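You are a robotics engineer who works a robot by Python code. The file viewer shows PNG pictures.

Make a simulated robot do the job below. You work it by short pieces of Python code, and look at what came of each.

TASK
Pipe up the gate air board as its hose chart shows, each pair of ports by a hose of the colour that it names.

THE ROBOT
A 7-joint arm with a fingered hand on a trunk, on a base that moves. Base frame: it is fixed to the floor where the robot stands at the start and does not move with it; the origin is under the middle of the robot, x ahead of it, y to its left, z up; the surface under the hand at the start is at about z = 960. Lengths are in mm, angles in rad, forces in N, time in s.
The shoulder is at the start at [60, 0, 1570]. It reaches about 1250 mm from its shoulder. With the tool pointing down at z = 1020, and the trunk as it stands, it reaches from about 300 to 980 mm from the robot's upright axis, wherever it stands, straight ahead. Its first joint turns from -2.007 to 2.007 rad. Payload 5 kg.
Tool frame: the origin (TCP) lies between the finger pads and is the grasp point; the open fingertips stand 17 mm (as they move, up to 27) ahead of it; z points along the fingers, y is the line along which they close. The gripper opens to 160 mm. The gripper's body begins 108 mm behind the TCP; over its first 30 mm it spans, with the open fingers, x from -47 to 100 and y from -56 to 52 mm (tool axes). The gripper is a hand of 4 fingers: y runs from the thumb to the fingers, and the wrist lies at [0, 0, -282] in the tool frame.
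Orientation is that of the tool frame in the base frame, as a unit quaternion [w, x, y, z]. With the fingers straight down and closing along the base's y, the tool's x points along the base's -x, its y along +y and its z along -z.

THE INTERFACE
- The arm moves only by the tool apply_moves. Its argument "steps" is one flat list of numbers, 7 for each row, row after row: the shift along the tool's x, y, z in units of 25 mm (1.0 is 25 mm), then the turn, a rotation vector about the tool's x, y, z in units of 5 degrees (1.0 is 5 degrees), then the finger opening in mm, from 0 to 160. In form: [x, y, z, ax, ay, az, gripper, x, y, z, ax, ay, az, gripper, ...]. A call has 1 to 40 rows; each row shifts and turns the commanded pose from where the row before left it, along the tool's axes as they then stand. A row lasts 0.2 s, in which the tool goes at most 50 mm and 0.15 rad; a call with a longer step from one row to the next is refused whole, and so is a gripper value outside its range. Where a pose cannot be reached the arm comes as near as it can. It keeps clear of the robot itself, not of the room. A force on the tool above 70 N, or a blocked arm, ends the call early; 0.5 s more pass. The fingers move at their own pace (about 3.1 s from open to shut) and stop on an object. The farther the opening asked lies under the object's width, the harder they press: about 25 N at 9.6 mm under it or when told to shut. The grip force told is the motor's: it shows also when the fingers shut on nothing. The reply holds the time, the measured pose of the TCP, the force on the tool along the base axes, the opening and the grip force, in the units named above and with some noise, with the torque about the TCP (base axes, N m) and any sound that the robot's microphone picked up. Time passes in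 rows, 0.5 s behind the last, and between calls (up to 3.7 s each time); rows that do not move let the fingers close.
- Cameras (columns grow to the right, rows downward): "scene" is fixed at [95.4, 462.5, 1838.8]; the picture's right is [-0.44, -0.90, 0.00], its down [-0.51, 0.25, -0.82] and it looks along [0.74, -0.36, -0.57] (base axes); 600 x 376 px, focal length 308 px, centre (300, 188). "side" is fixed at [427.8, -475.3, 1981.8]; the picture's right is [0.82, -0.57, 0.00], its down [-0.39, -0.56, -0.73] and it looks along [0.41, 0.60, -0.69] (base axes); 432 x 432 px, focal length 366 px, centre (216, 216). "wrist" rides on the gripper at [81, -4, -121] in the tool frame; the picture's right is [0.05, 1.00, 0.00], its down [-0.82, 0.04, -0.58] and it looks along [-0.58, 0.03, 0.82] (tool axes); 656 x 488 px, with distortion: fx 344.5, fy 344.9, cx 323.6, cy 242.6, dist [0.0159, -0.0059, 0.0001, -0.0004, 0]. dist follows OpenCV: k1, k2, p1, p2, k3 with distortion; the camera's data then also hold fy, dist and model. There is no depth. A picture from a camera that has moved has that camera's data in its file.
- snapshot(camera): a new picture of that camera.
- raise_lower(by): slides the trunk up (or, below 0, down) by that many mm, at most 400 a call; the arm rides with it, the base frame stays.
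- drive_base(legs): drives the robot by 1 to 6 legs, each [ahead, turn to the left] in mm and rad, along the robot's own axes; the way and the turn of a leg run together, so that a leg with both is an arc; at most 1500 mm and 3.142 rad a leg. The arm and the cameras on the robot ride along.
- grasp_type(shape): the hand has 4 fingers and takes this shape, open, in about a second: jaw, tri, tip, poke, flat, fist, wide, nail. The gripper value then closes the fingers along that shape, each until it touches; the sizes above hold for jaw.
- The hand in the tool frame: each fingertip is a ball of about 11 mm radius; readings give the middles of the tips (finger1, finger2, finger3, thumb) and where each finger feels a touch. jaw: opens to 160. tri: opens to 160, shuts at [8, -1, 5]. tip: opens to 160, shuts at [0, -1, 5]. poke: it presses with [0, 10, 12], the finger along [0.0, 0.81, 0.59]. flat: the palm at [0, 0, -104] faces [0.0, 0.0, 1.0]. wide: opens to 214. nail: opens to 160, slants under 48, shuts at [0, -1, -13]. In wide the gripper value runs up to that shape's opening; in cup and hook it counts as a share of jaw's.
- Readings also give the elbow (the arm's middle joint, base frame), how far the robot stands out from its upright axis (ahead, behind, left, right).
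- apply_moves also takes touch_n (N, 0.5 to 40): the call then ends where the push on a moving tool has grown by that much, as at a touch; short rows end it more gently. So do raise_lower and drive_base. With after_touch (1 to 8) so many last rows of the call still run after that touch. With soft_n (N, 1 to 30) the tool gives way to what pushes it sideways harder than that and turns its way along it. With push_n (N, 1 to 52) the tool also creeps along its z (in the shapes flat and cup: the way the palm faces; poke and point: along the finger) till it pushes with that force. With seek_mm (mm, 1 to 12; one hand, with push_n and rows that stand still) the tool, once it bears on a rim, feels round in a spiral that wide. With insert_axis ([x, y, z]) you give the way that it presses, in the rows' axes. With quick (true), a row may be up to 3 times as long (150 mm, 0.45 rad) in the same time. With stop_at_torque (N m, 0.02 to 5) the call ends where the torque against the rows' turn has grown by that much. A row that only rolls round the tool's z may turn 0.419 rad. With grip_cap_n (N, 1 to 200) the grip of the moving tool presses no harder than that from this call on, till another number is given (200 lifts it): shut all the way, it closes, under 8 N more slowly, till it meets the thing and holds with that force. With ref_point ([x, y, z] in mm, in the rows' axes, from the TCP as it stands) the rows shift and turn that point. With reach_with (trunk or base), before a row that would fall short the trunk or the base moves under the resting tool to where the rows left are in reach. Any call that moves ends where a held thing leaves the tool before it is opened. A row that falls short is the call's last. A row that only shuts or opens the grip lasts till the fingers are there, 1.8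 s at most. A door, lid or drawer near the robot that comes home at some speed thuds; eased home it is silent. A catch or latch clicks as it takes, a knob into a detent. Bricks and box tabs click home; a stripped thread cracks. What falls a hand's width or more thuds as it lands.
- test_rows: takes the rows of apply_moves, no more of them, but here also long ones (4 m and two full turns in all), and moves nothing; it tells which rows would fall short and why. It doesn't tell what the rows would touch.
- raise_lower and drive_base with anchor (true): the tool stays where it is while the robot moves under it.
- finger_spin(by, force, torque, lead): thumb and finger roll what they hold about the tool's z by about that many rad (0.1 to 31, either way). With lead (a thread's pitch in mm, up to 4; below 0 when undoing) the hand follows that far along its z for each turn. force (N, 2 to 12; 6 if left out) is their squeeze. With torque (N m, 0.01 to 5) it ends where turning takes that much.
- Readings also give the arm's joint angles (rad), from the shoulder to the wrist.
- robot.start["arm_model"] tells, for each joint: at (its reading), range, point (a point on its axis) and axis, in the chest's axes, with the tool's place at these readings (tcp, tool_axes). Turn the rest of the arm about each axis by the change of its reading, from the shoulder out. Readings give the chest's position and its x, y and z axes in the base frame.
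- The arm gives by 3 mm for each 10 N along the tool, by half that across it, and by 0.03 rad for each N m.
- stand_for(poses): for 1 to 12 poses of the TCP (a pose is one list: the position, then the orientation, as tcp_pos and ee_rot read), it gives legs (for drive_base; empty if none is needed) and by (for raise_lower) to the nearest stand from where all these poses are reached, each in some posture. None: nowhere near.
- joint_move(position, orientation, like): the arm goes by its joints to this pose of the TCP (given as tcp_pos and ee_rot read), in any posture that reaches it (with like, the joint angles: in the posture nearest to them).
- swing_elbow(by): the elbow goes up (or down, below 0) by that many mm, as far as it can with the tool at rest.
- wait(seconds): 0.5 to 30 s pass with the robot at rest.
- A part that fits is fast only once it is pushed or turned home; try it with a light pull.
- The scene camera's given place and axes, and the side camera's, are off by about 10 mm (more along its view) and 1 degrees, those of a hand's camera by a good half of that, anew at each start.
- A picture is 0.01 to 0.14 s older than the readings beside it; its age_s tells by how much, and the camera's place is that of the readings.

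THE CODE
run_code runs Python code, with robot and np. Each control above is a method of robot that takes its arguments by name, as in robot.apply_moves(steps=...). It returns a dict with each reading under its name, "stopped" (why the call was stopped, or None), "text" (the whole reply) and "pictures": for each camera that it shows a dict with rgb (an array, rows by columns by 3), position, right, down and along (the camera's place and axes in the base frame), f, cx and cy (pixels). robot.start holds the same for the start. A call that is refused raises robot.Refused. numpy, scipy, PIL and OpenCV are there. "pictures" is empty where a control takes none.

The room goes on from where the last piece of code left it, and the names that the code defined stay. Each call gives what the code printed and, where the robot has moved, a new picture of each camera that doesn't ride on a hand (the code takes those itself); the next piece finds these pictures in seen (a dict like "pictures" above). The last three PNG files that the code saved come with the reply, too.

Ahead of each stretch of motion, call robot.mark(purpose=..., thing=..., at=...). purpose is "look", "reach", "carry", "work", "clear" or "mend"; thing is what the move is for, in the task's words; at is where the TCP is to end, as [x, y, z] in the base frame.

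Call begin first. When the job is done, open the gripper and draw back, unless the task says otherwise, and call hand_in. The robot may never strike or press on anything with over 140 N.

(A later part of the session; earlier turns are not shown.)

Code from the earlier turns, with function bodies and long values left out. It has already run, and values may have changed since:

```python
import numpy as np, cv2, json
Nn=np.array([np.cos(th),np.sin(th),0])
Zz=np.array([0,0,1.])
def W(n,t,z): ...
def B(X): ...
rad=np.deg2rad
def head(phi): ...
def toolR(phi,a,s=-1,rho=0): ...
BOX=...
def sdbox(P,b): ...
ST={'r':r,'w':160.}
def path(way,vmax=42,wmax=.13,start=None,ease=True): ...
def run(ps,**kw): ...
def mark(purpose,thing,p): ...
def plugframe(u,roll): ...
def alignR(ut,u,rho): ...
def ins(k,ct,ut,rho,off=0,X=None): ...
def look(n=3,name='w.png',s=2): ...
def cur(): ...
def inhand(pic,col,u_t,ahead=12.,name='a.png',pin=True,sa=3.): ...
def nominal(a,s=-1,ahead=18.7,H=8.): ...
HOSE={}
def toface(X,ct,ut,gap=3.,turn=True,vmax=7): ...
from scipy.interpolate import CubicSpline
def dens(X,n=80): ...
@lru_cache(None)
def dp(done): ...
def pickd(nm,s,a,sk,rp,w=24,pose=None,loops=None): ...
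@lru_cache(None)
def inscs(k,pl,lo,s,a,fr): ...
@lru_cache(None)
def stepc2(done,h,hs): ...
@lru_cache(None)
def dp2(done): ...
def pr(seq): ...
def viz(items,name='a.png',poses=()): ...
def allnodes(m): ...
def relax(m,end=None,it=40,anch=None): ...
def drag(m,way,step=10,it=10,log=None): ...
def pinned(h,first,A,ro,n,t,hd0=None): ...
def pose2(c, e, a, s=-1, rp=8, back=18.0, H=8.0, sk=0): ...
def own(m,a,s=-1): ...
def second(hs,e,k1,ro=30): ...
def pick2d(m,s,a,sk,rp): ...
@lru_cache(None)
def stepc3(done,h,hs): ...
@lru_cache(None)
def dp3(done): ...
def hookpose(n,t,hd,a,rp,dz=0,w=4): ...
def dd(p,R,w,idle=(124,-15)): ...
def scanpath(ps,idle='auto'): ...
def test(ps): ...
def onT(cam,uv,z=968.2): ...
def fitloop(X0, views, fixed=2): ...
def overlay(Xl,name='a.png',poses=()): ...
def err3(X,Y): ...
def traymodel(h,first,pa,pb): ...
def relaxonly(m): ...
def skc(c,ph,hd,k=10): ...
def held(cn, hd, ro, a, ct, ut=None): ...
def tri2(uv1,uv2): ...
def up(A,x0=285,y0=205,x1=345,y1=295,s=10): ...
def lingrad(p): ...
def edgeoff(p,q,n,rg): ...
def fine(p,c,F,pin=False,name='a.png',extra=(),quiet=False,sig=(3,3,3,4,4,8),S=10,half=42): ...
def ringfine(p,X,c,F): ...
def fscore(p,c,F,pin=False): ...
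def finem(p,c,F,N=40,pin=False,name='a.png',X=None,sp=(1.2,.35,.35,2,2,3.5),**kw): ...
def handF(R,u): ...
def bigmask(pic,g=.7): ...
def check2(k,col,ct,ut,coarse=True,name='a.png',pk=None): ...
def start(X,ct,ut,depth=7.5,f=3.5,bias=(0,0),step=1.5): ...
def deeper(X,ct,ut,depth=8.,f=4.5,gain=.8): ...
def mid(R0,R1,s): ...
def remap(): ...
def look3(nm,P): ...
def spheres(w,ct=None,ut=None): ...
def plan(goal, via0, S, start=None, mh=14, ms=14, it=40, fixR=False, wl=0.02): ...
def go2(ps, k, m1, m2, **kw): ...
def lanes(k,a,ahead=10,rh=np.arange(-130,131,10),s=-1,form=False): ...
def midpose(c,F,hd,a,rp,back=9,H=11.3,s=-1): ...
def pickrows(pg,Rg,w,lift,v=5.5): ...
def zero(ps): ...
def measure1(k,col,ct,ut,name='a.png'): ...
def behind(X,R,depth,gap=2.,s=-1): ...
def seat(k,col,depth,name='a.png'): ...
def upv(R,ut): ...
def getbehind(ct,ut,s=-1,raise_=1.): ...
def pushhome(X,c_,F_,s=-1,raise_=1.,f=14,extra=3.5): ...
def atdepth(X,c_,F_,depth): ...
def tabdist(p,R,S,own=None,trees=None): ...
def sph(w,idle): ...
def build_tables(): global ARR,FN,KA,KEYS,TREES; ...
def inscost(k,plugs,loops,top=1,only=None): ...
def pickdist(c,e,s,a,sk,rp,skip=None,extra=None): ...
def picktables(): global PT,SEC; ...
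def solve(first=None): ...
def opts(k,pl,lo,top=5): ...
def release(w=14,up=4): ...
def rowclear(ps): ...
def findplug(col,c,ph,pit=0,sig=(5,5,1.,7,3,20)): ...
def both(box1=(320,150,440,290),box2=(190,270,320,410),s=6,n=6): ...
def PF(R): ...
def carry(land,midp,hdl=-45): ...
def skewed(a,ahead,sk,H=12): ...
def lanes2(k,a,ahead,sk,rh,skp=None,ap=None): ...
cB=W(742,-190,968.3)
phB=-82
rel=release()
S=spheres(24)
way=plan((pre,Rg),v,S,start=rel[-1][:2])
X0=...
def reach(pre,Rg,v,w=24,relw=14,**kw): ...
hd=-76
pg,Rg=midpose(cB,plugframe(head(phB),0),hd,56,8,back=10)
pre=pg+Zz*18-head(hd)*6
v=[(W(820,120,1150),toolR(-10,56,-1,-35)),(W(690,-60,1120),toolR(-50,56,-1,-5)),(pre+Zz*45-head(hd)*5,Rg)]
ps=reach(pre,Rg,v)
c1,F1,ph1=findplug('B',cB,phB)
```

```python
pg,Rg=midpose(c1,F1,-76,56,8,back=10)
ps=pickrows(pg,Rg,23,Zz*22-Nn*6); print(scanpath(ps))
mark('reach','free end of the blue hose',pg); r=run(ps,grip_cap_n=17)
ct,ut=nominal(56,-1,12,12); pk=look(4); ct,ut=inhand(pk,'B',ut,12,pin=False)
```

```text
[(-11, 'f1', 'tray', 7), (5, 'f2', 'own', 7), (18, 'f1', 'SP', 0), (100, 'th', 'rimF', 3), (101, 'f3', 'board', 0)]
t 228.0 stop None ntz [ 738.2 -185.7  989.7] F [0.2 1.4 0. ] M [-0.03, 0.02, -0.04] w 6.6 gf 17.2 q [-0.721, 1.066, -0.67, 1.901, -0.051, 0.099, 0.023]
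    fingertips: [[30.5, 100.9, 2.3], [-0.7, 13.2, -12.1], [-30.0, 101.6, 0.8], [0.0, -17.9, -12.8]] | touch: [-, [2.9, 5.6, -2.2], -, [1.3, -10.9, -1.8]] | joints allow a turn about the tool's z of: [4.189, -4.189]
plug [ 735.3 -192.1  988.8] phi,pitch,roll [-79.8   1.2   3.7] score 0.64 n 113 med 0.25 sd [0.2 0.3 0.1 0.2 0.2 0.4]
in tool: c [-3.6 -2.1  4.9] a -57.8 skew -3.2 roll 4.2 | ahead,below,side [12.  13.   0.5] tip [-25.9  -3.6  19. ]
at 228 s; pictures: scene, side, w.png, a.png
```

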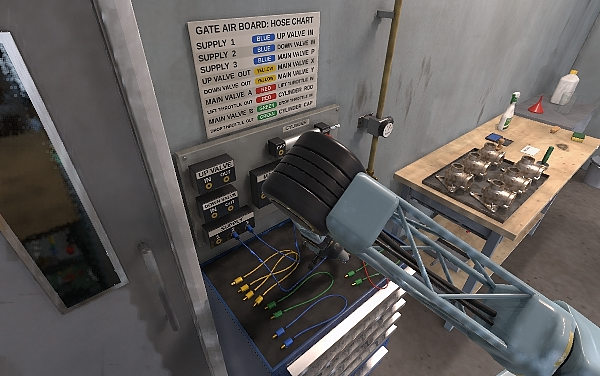

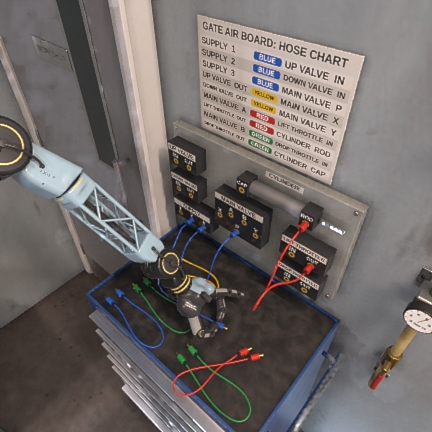

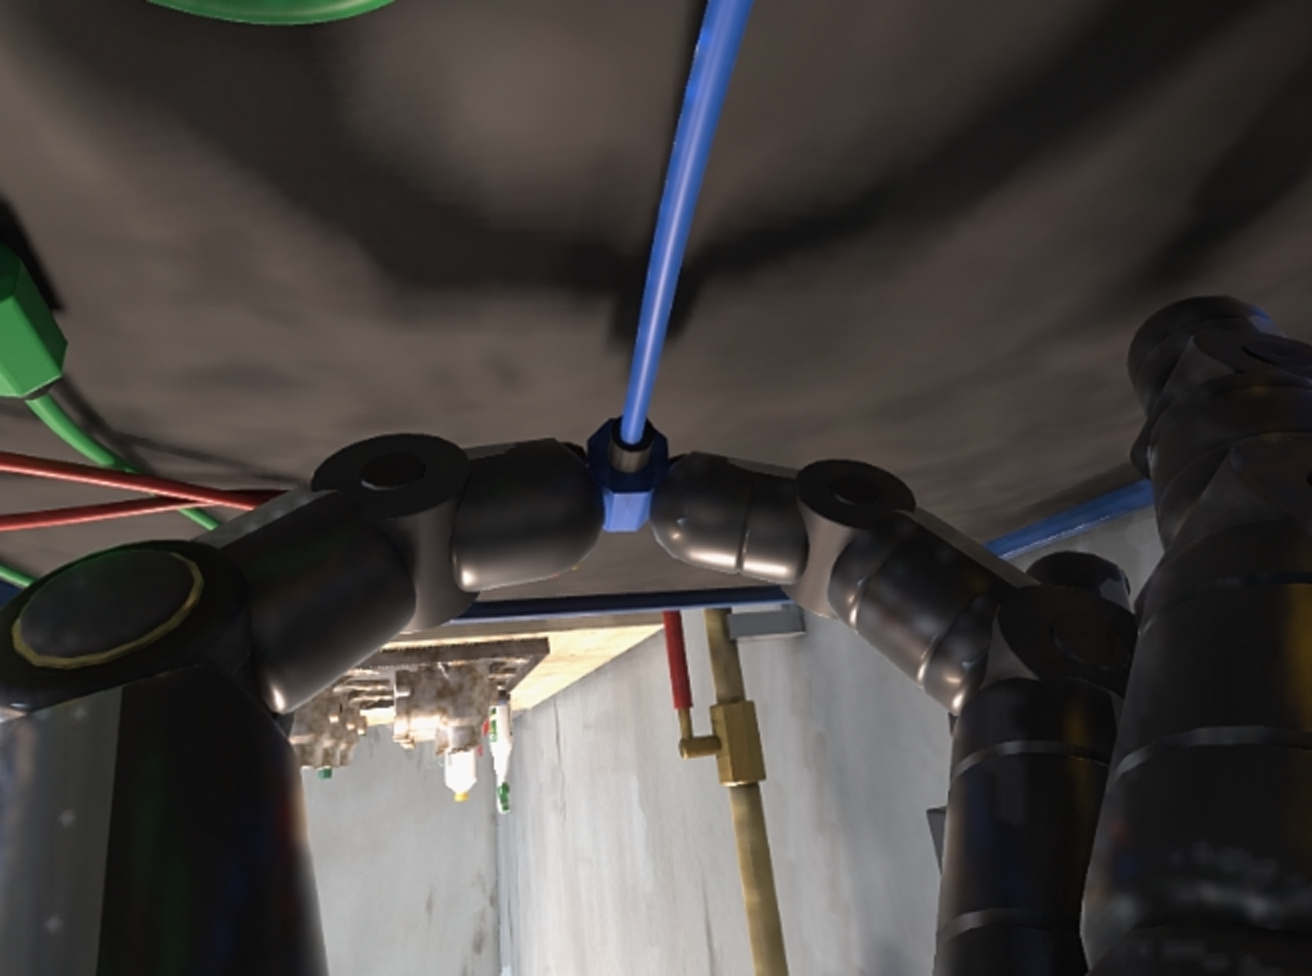

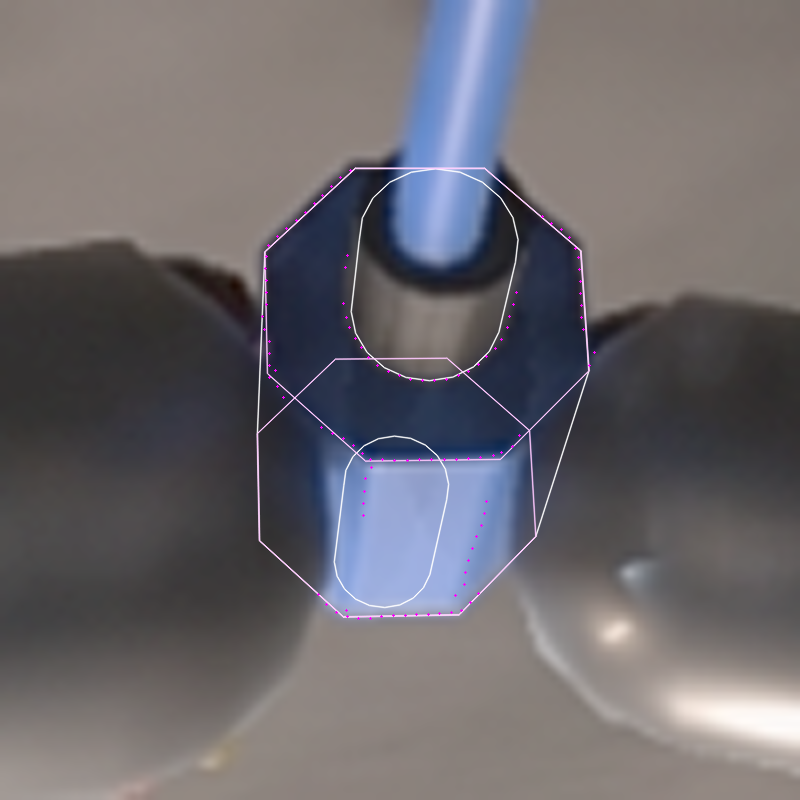

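```python
def yawed(ut,sk):
    v=np.array([ut[0],0,ut[2]]); v/=np.linalg.norm(v); return v*np.cos(rad(sk))+np.array([0,1.,0])*np.sin(rad(sk))
HOSE['own']=HOSE['own'][:22]; remap()
ue=yawed(ut,-6.5)
goal=ins('DI',ct,ue,57,40)
v=[held((690,-170,1070),-60,10,56,ct),held((690,-40,1190),-25,30,56,ct),held((790,120,1220),0,52,56,ct)]
way=plan(goal,v,spheres(10,ct,ut))
ps=zero(path([(a_,b_,0) for a_,b_ in way],vmax=34,wmax=.12)); test(ps); rowclear(ps)
print([B(x[0]+x[1]@ct).round().astype(int).tolist() for x in ps])
for off in (40,16,5): print(dd(*ins('DI',ct,ue,57,off+2),10,None))
```

```text
plan cost 167.2 -> 19.4 [[730.0, -191.0, 1025.0], [742.0, -135.0, 1095.0], [806.0, 18.0, 1164.0]]
23 rows [(19, 'f1', 'tray', 0), (23, 'f3', 'frame', 22), (30, 'f1', 'SP', 0), (34, 'f3', 'UP', 22), (46, 'f3', 'DOWN', 20), (78, 'th', 'own', 20)] 
  every row is in reach
fingertips at the last pose, as now bent (base frame): [[755.0, 419.0, 1283.0], [800.0, 354.0, 1232.0], [809.0, 409.0, 1308.0], [808.0, 336.0, 1208.0]]
[26, 28, 30, 30, 27, 26, 27, 34, 47, 49, 57, 67, 66, 56, 50, 46, 49, 50, 51, 55, 58, 66, 71]
[[735, -192, 991], [735, -193, 996], [734, -194, 1002], [734, -194, 1007], [733, -195, 1013], [733, -194, 1020], [735, -188, 1030], [737, -178, 1043], [740, -167, 1056], [743, -156, 1068], [745, -145, 1081], [751, -129, 1094], [761, -103, 1107], [773, -75, 1119], [785, -47, 1132], [796, -19, 1144], [808, 9, 1156], [821, 37, 1168], [833, 65, 1179], [846, 93, 1190], [859, 121, 1201], [870, 143, 1210], [875, 154, 1214]]
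([(23, 'f3', 'frame'), (36, 'f3', 'UP')], [(74, 'th', 'SP'), (80, 'th', 'own')])
([(12, 'f1', 'frame'), (15, 'f3', 'UP')], [(71, 'th', 'SP'), (74, 'th', 'own')])
([(5, 'f3', 'UP'), (6, 'f1', 'frame')], [(70, 'th', 'SP'), (72, 'th', 'own')])
at 228 s; pictures: scene, side
```

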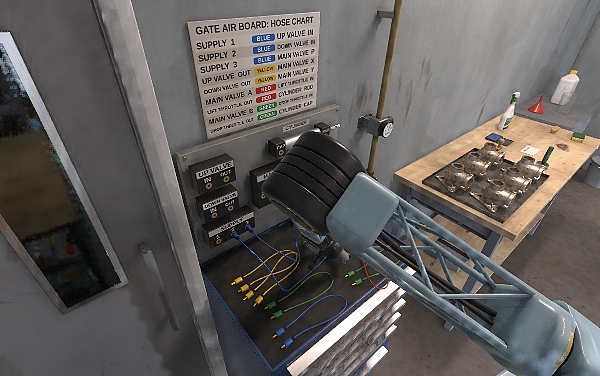

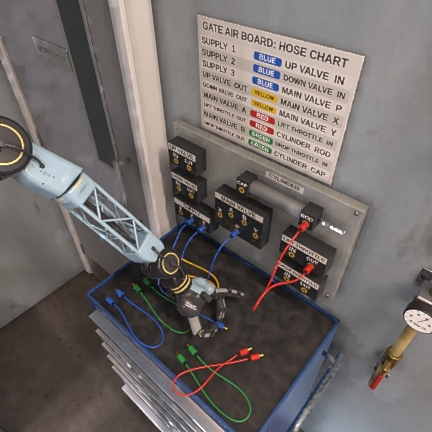

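```python
way=[held((715,-178,1065),-64,12,56,ct),held((735,-40,1160),-25,35,56,ct),held((815,115,1205),2,54,56,ct),goal]
ps=zero(path([(a_,b_,0) for a_,b_ in way],vmax=34,wmax=.12))
if test(ps):
    mark('carry','blue hose plug to DOWN VALVE IN',goal[0]); r=run(ps,grip_cap_n=17)
    if not r['stopped']: X,ct,ut=measure1('DI','B',ct,ut)
```

```text
18 rows [(19, 'f1', 'SP', 3), (23, 'f3', 'frame', 17), (27, 'f1', 'tray', 0), (34, 'f3', 'UP', 17), (77, 'f3', 'plugP', 5), (79, 'th', 'own', 17)] 
  every row is in reach
fingertips at the last pose, as now bent (base frame): [[755.0, 419.0, 1283.0], [800.0, 354.0, 1232.0], [808.0, 410.0, 1309.0], [807.0, 336.0, 1208.0]]
t 232.1 stop None ntz [ 869.4  154.6 1216.1] F [-0.8 -0.7 -1.5] M [-0.01, -0.02, -0.02] w 6.3 gf 17.4 q [-0.281, 0.757, -0.12, 1.803, -1.326, -0.925, 0.202]
    fingertips: [[29.7, 99.7, 4.7], [-0.7, 13.2, -12.1], [-30.1, 94.6, 3.5], [0.0, -17.9, -12.8]] | touch: [-, [2.1, 6.1, -2.0], -, [1.9, -10.7, -2.3]] | joints allow a turn about the tool's z of: [2.793, -3.316]
plug [ 873.3  155.  1214.5] phi,pitch,roll [2.4 4.4 2.8] score 0.68 n 124 med 0.25 sd [0.3 0.2 0.1 0.2 0.2 0.4]
in tool: c [-2.6 -1.9  3.8] a -58.7 skew -2.1 roll 5.1 | ahead,below,side [10.3 12.7  0.5] tip [-25.1  -2.9  17.5]
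port DI [ 926.6  155.4 1214.8] shift [-0.5  1.2  0.6] ['UI', 'DO', 'S1']
ring shift [-0.05 -0.07] n 33 med 0.04
fine plug [ 871.9  154.5 1214.6] phi,pitch,roll [3.1 3.1 3.4] n 111 med 0.16 sd [0.2 0.2 0.1 0.2 0.2 0.3]
in hand: a 57.4 skew -2.7 ahead 9.3 below 12.0
pin tip - port (n,t,z) [-28.3   0.5   1.3] yaw,pitch 3.1 3.1
at 232 s; pictures: scene, side, w.png, a.png
```

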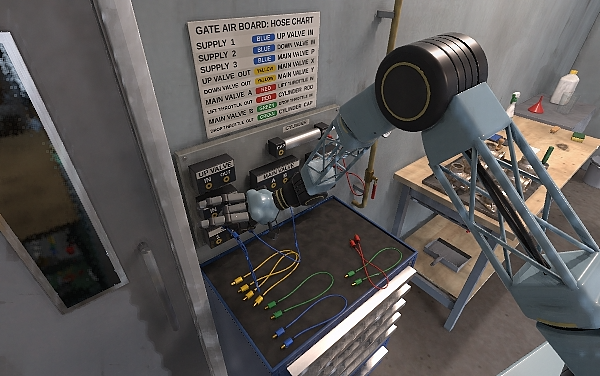

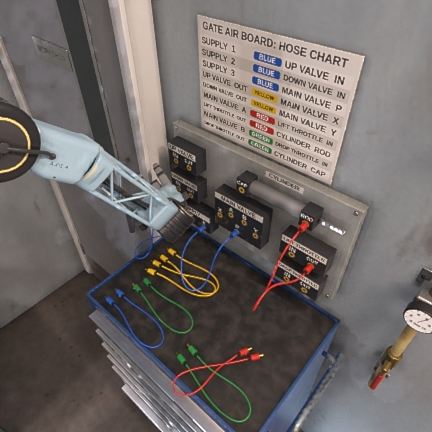

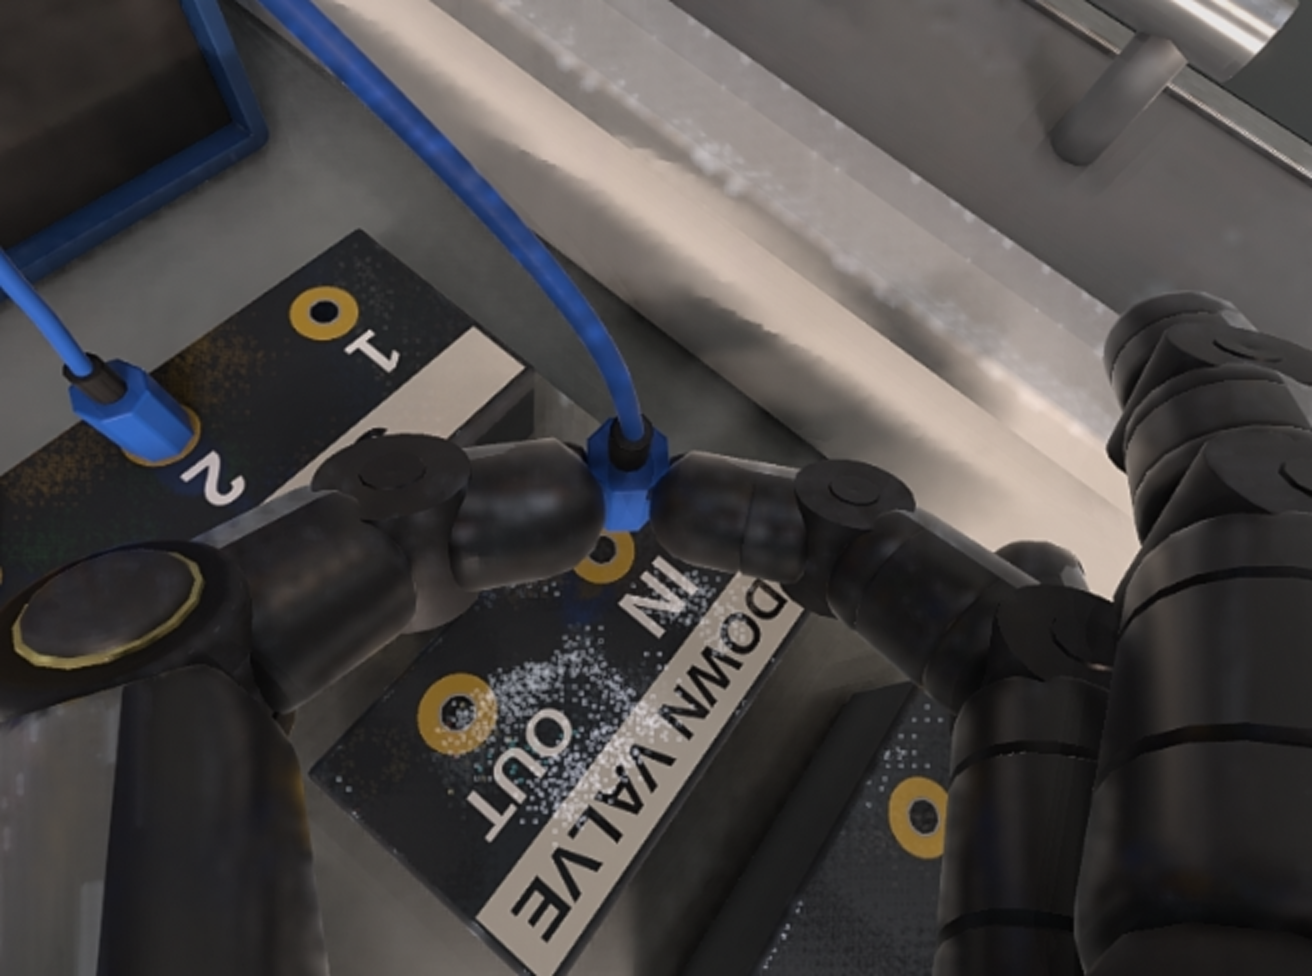

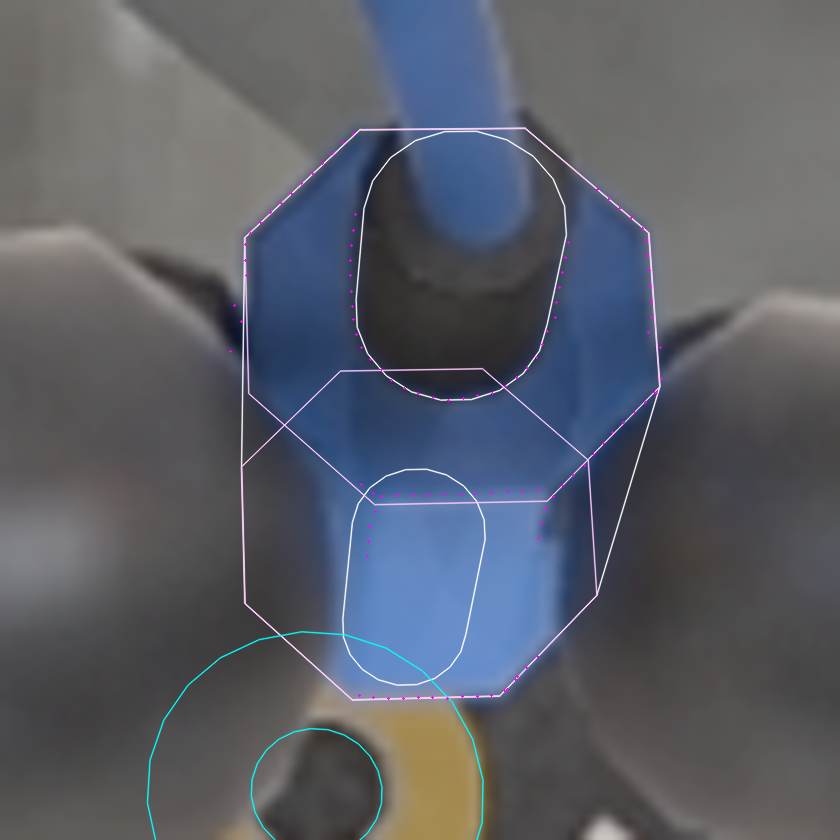

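```python
def tipclear(p,R,tips=None):
    tips=np.array(ST['r']['fingertips']) if tips is None else tips; P=B(tips@R.T+p); o=[]
    for i in (0,2):
        o.append(min((round(float(sdbox(P[i:i+1],b)[0]-11),1),k) for k,b in BOX.items())+(P[i].round(),))
    return o
for sk in (-6,-7,-8):
  for ro in (55,57,59):
    R1=alignR(yawed(ut,sk),Nn,ro); p1=X+Nn*7.5-R1@(ct+ut*26.4); print(sk,ro,dd(p1,R1,10,None)[0],tipclear(p1,R1))
p,R=cur(); p1=X+Nn*7.5-R@(ct+ut*26.4); print('now',dd(p1,R,10,None)[0],tipclear(p1,R))
```

```text
-6 55 [(3, 'f1', 'frame'), (4, 'f3', 'UP')] [(3.2, 'frame', array([ 872.,  231., 1279.])), (11.2, 'UP', array([ 922.,  205., 1300.]))]
-6 57 [(3, 'f3', 'UP'), (5, 'f1', 'frame')] [(5.2, 'frame', array([ 872.,  228., 1281.])), (7.9, 'UP', array([ 922.,  202., 1301.]))]
-6 59 [(1, 'f3', 'UP'), (8, 'f1', 'frame')] [(7.3, 'frame', array([ 872.,  226., 1284.])), (4.7, 'UP', array([ 922.,  199., 1303.]))]
-7 55 [(3, 'f1', 'frame'), (6, 'f3', 'UP')] [(4.1, 'frame', array([ 870.,  231., 1277.])), (12.7, 'UP', array([ 920.,  206., 1299.]))]
-7 57 [(5, 'f1', 'frame'), (5, 'f3', 'UP')] [(5.9, 'frame', array([ 870.,  229., 1280.])), (9.4, 'UP', array([ 920.,  203., 1301.]))]
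-7 59 [(3, 'f3', 'UP'), (8, 'f1', 'frame')] [(7.9, 'frame', array([ 870.,  226., 1282.])), (6.3, 'UP', array([ 920.,  200., 1302.]))]
-8 55 [(3, 'f1', 'frame'), (8, 'f3', 'UP')] [(5.2, 'frame', array([ 869.,  231., 1275.])), (14.2, 'UP', array([ 918.,  206., 1298.]))]
-8 57 [(5, 'f1', 'frame'), (7, 'f3', 'UP')] [(6.9, 'frame', array([ 869.,  229., 1278.])), (11.0, 'UP', array([ 918.,  204., 1300.]))]
-8 59 [(5, 'f3', 'UP'), (7, 'f1', 'frame')] [(8.7, 'frame', array([ 869.,  226., 1280.])), (7.9, 'UP', array([ 918.,  201., 1301.]))]
now [(4, 'f3', 'UP'), (6, 'f1', 'frame')] [(6.9, 'frame', array([ 870.,  228., 1280.])), (8.6, 'UP', array([ 920.,  202., 1301.]))]
at 232 s; pictures: none, as the robot has not moved
```

```python
r=toface(X,ct,ut,gap=3.5,turn=False)
X,ct,ut=check2('DI','B',ct,ut,coarse=False); print(dd(*cur(),10,None))
```

```text
t 233.6 stop None ntz [ 894.1  154.5 1214.8] F [-0.2  0.6  0.6] M [0.04, -0.01, 0.04] w 6.3 gf 16.9 q [-0.279, 0.791, -0.12, 1.735, -1.349, -0.918, 0.246]
    fingertips: [[29.7, 99.7, 4.7], [-0.7, 13.2, -12.1], [-30.1, 94.6, 3.5], [0.0, -17.9, -12.8]] | touch: [-, [1.6, 6.2, -2.0], -, [2.1, -10.0, -2.4]] | joints allow a turn about the tool's z of: [2.793, -3.316]
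port DI [ 928.   154.7 1214.4] shift [0.9 0.5 0.1] ['DO', 'S1']
ring shift [-0.11 -0.09] n 20 med 0.04
fine plug [ 897.1  153.4 1212.9] phi,pitch,roll [2.5 3.2 3.7] n 112 med 0.19 sd [0.2 0.2 0.1 0.2 0.2 0.4]
in hand: a 57.7 skew -3.0 ahead 9.1 below 12.0
pin tip - port (n,t,z) [-4.6 -0.1  0.1] yaw,pitch 2.5 3.2
([(11, 'f1', 'frame'), (13, 'f3', 'UP')], [(69, 'th', 'SP'), (71, 'th', 'own')])
at 234 s; pictures: scene, side, a.png
```

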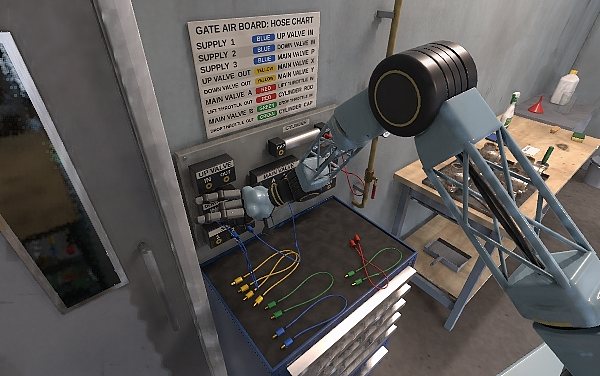

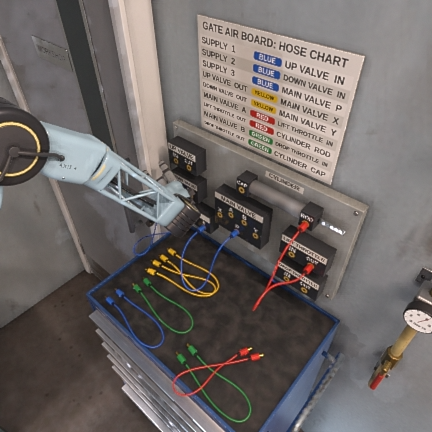

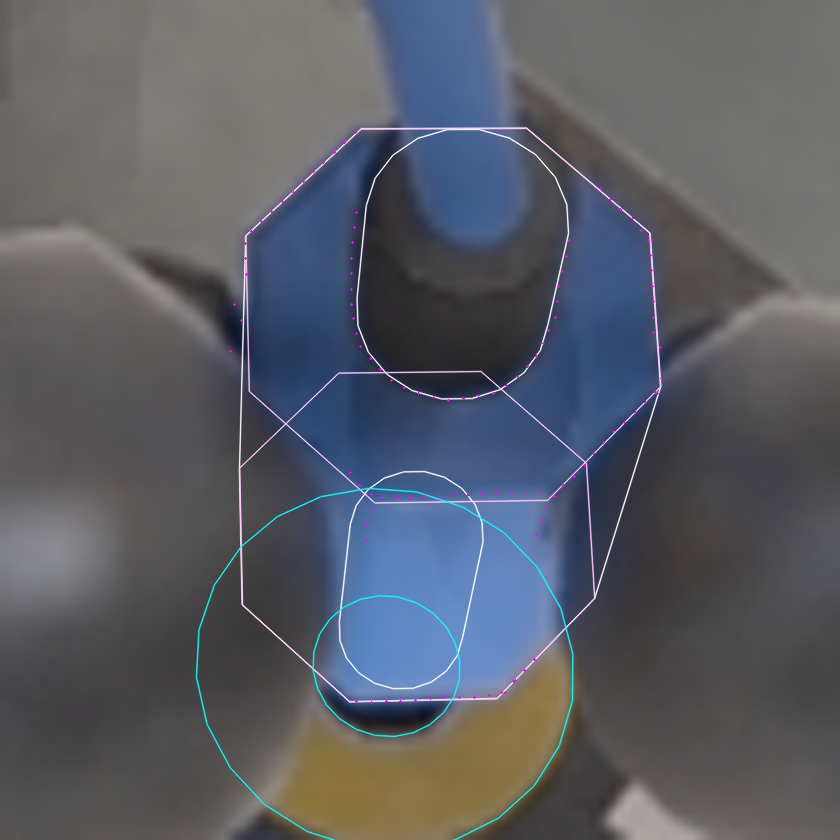

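```python
def start2(X,ct,ut,depth=9.5,f=10,step=1.5,gain=.6):
    p,R=cur(); u=R@ut; tip=p+R@(ct+ut*26.4); d=X-tip; gap=d@Nn; d-=Nn*gap; e=(u-Nn*(u@Nn))*24*gain
    ks=np.linspace(0,gap+depth,max(3,int((gap+depth)/step)+1))[1:]
    r=run([(p+d+Nn*min(1,max(0,gap-2)),R,0)]+[(p+d+Nn*k+e*np.clip((k-gap-2)/6,0,1),R,0) for k in ks],touch_n=f); dep=(cur()[0]-p)@Nn-gap; print('depth about',dep.round(1)); return dep
mark('work','blue plug into DOWN VALVE IN',cur()[0]+Nn*11)
start2(X,ct,ut,depth=9.2)
X,ct,ut=check2('DI','B',ct,ut,coarse=False)
```

```text
t 235.9 stop None ntz [ 905.8  154.3 1216.3] F [-2.6  0.5 -1.4] M [0.02, 0.0, 0.02] w 5.9 gf 17.0 q [-0.291, 0.808, -0.138, 1.698, -1.358, -0.925, 0.276]
    fingertips: [[29.7, 99.7, 4.7], [-0.6, 12.6, -11.1], [-30.1, 94.6, 3.5], [0.0, -17.9, -12.8]] | touch: [-, [2.8, 6.0, -2.1], -, [1.6, -9.7, -1.2]] | joints allow a turn about the tool's z of: [2.618, -3.316]
depth about 7.2
port DI [ 927.7  155.2 1213.8] shift [ 0.6  0.9 -0.4] ['DO', 'S1']
ring shift [-0.07 -0.11] n 13 med 0.03
fine plug [ 908.8  154.  1212.6] phi,pitch,roll [2.8 2.9 3.5] n 96 med 0.27 sd [0.3 0.2 0.1 0.2 0.2 0.4]
in hand: a 57.5 skew -3.0 ahead 8.9 below 11.7
pin tip - port (n,t,z) [7.4 0.2 0.2] yaw,pitch 2.8 2.9
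at 236 s; pictures: scene, side, a.png
```

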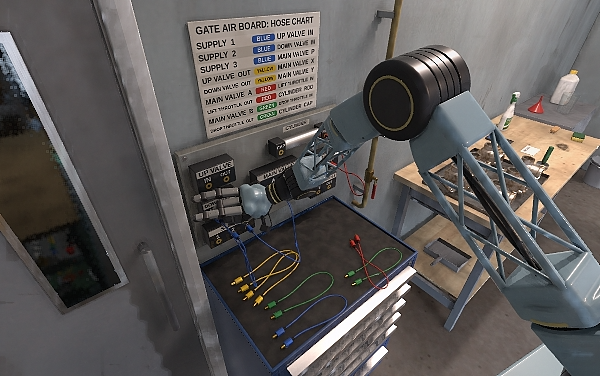

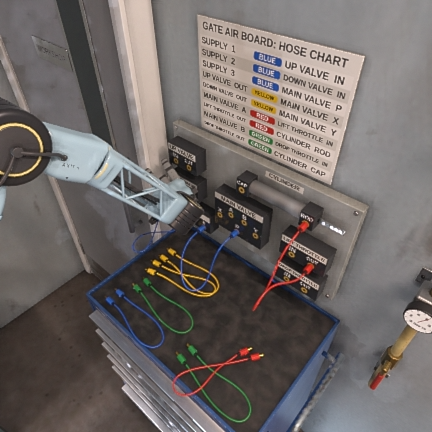

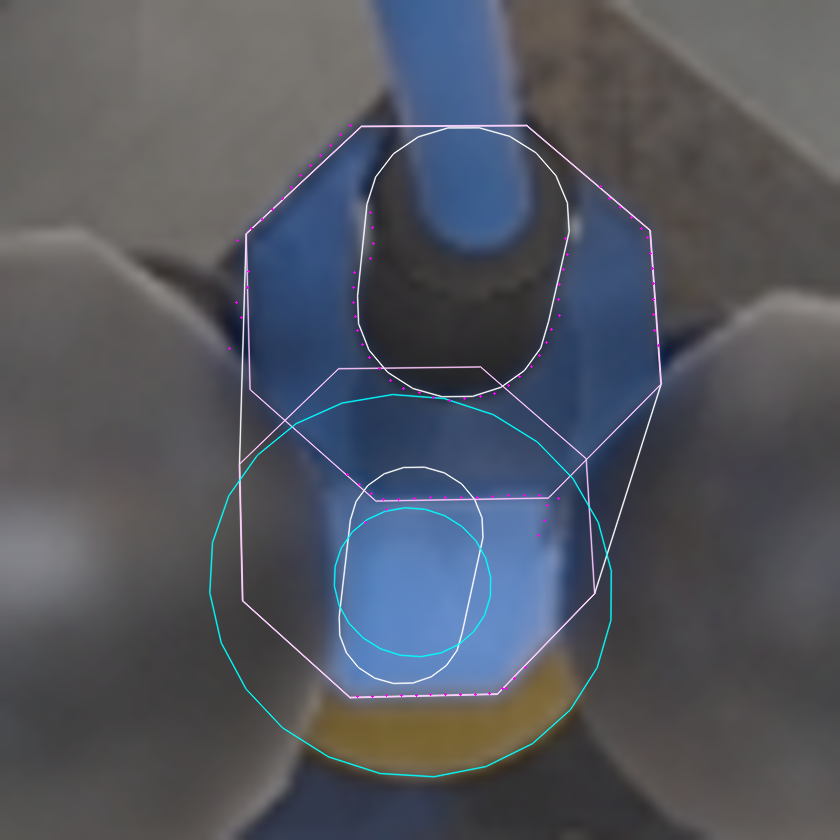

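```python
def onaxis(X,ct,ut,g=.6,depth=7.):
    p,R=cur(); u=R@ut; c=p+R@ct; u2=u*(1-g)+Nn*g; u2/=np.linalg.norm(u2); c2=c+u*22-u2*22
    return R.T@(c2-p),R.T@u2
ps=getbehind(*onaxis(X,ct,ut)); print(scanpath(ps))
r=run(ps,grip_cap_n=17)
X,c_,F_=seat('DI','B',6.8)
```

```text
shift [-19.    2.6  -3.5]
[(13, 'f3', 'UP', 0), (13, 'nails', 'DOWN', 0), (20, 'f3', 'frame', 3), (65, 'th', 'SP', 2), (66, 'th', 'own', 2)]
t 239.0 stop None ntz [ 887.6  156.7 1213.4] F [-0.3 -0.5  0. ] M [0.03, 0.01, 0.04] w 6.5 gf 0.0 q [-0.295, 0.787, -0.133, 1.751, -1.33, -0.925, 0.23]
    fingertips: [[30.5, 123.4, -14.0], [-1.0, 13.2, -11.6], [-29.7, 125.5, -14.9], [-0.3, -15.5, -14.2]] | joints allow a turn about the tool's z of: [2.793, -3.316]
port DI [ 927.4  154.4 1215.1] shift [0.3 0.2 0.8] ['DO', 'S1']
fine plug [ 910.7  154.6 1213.7] phi,pitch,roll [1.5 3.3 2.2] n 58 med 0.11 sd [0.7 0.5 0.1 0.3 0.2 0.6]
tip-port [9.7 0.9 0.2] back face in tool [-9.9 -2.9  4.7] pinch y 0.2
at 239 s; pictures: scene, side, w.png, a.png
```

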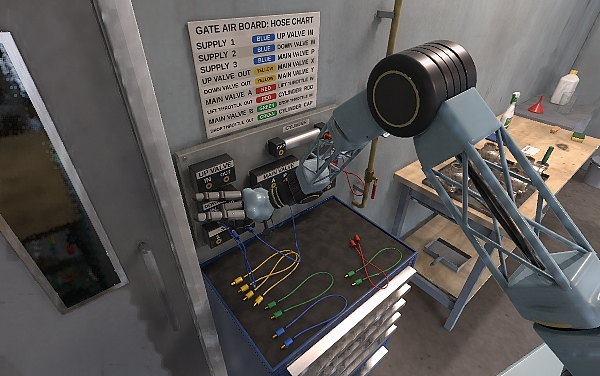

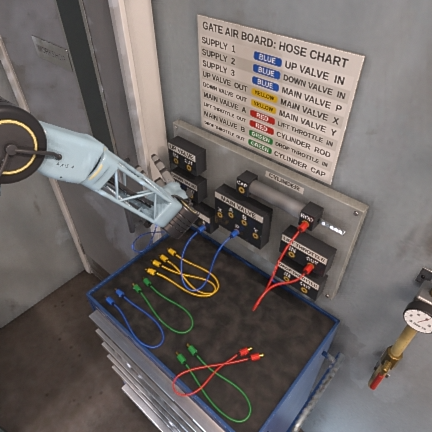

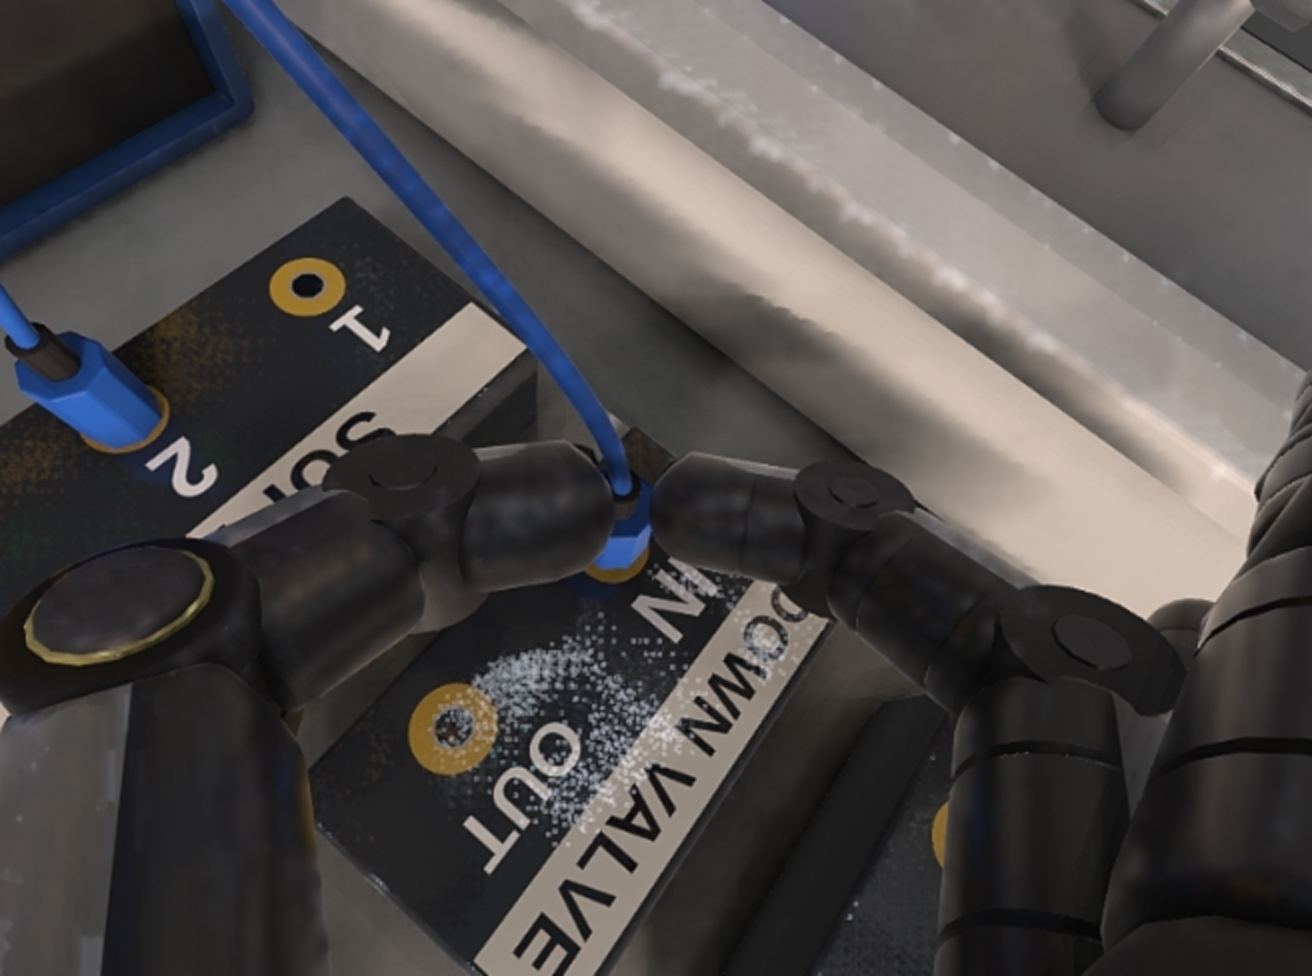

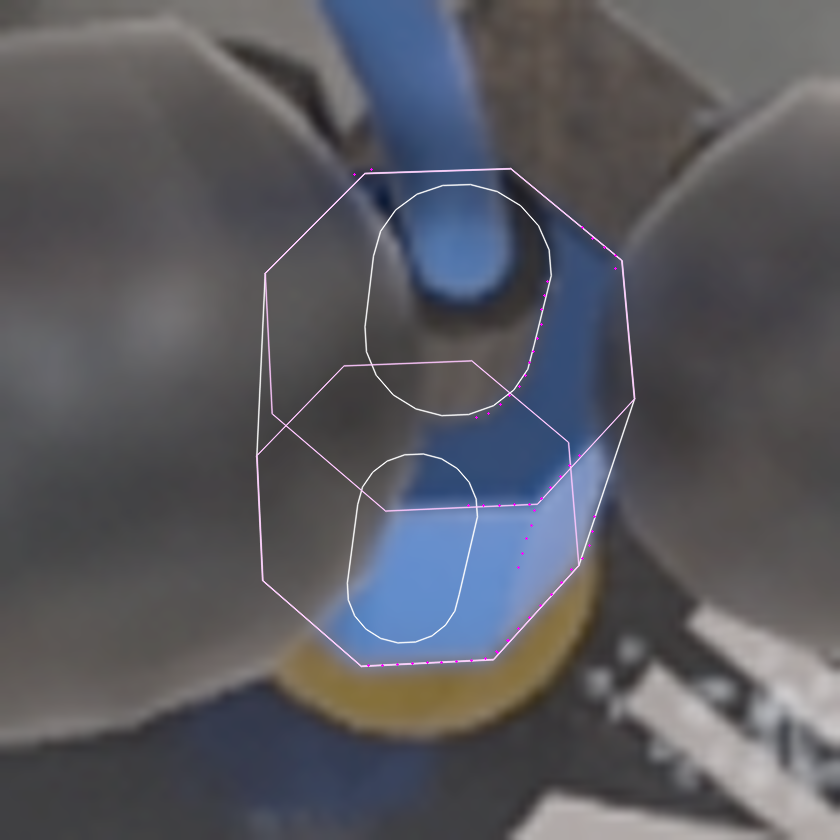

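```python
c_=atdepth(X,c_,F_,6.8); ok=pushhome(X,c_,F_,f=24,extra=5); print(ok)
X,c_,F_=seat('DI','B',14.4)
```

```text
gap 1.9 side [ 0.  -1.3 -2.5] push 14.3
t 241.7 stop None ntz [ 894.4  155.3 1209.3] F [-22.1  -0.6   0.9] M [0.03, -0.03, -0.18] w 6.9 gf 4.1 q [-0.291, 0.806, -0.133, 1.726, -1.337, -0.923, 0.244]
    fingertips: [[30.3, 108.0, -2.2], [0.3, 11.2, -13.5], [-29.9, 107.7, -0.9], [0.4, -13.2, -17.5]] | touch: [-, [-1.9, 5.2, -5.8], -, [-6.0, -6.3, -6.0]] | joints allow a turn about the tool's z of: [2.793, -3.316]
False
port DI [ 927.1  155.  1213.3] shift [ 0.1  0.7 -0.9] ['DO', 'S1']
fine plug [ 912.8  156.3 1213.6] phi,pitch,roll [-3.1 -4.7  8. ] n 15 med 0.49 sd [1.6 1.1 0.2 1.3 0.8 3.5]
tip-port [11.9 -0.1 -1.8] back face in tool [-7.9  5.5  2.1] pinch y 0.4
at 242 s; pictures: scene, side, w.png, a.png
```

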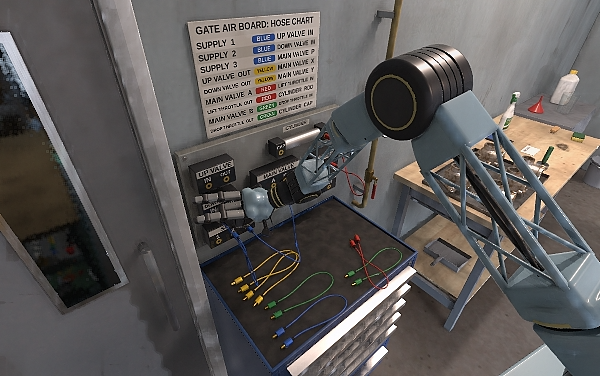

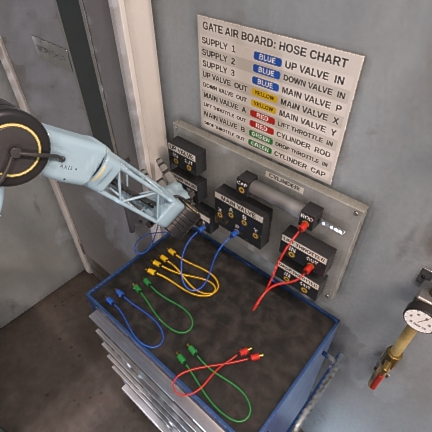

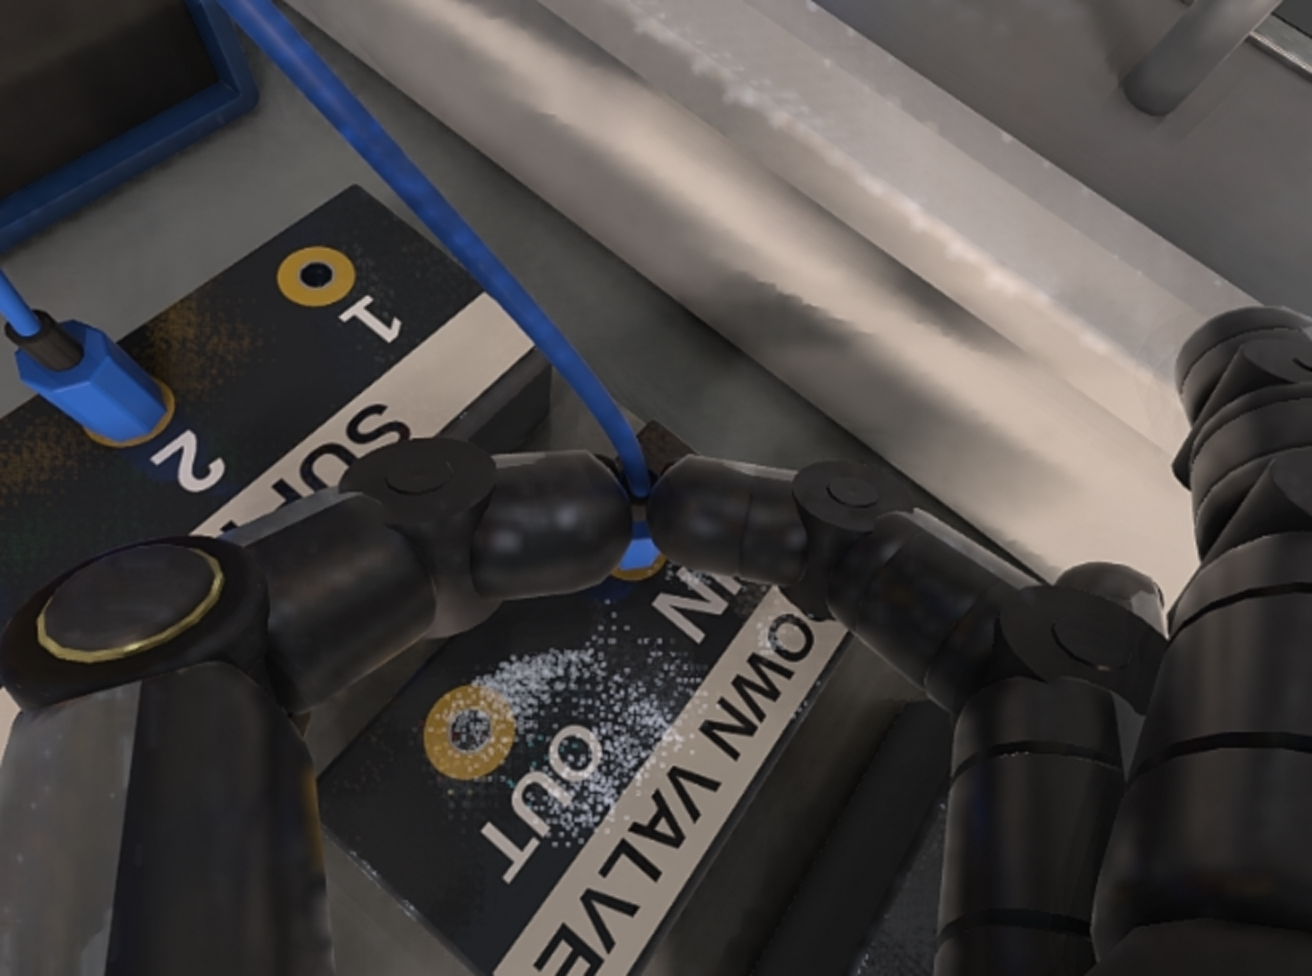

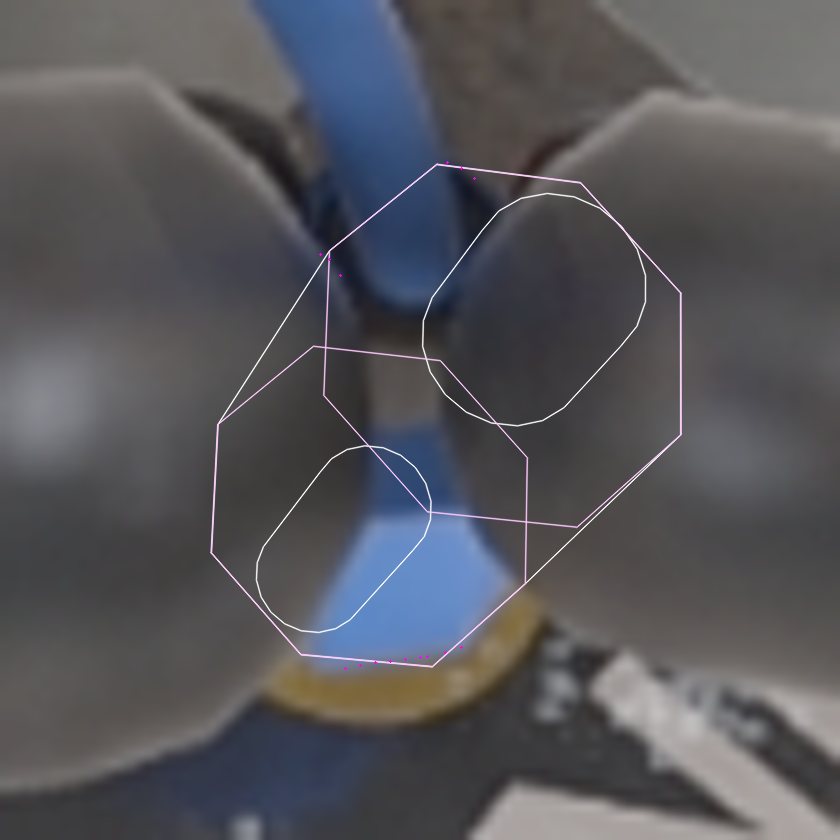

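```python
p,R=cur(); y=R[:,1]-Nn*(R[:,1]@Nn); y/=np.linalg.norm(y)
ps=[(p+y*1.0,R,5.5),(p+y*2.0+Nn*.3,R,5.5),(p+y*2.8+Nn*.8,R,5.5),(p+y*3+Nn*1.5,R,5.5),(p+y*3+Nn*1.5,R,5.5)]
r=run(ps,touch_n=10); print(B(np.array(r['force'])) if 'force' in r else r.keys())
X,c_,F_=seat('DI','B',14.4)
```

```text
t 243.2 stop None ntz [ 900.   156.7 1212.2] F [-11.8  -1.3  -0.4] M [0.01, 0.02, -0.11] w 6.8 gf 2.5 q [-0.293, 0.806, -0.133, 1.714, -1.342, -0.92, 0.257]
    fingertips: [[29.9, 111.3, -4.2], [-0.7, 13.1, -12.0], [-29.6, 110.7, -3.8], [0.4, -13.2, -17.5]] | touch: [-, [1.8, 3.5, -8.1], -, [-5.8, -7.7, -5.1]] | joints allow a turn about the tool's z of: [2.793, -3.316] | heard: snap
dict_keys(['stopped', 'text', 'time', 'tcp_pos', 'ee_rot', 'ft_force', 'wrist_torque', 'width', 'grasp_force', 'shape', 'fingertips', 'touch', 'joint angles', 'elbow', "joints allow a turn about the tool's z of", 'trunk travel left (down, up)', 'robot x, y, heading', 'stands out', 'chest position', 'chest axes', 'heard', 'pictures'])
port DI [ 927.6  155.1 1214.3] shift [0.6 0.9 0. ] ['DO', 'S1']
fine plug [ 917.6  155.9 1214.2] phi,pitch,roll [-1.  -1.2 -3.8] n 29 med 0.17 sd [0.7 0.5 0.1 0.5 0.3 1.5]
tip-port [16.3  0.3 -0.6] back face in tool [-6.3  2.   1.5] pinch y 1.4
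at 243 s; pictures: scene, side, w.png, a.png
```

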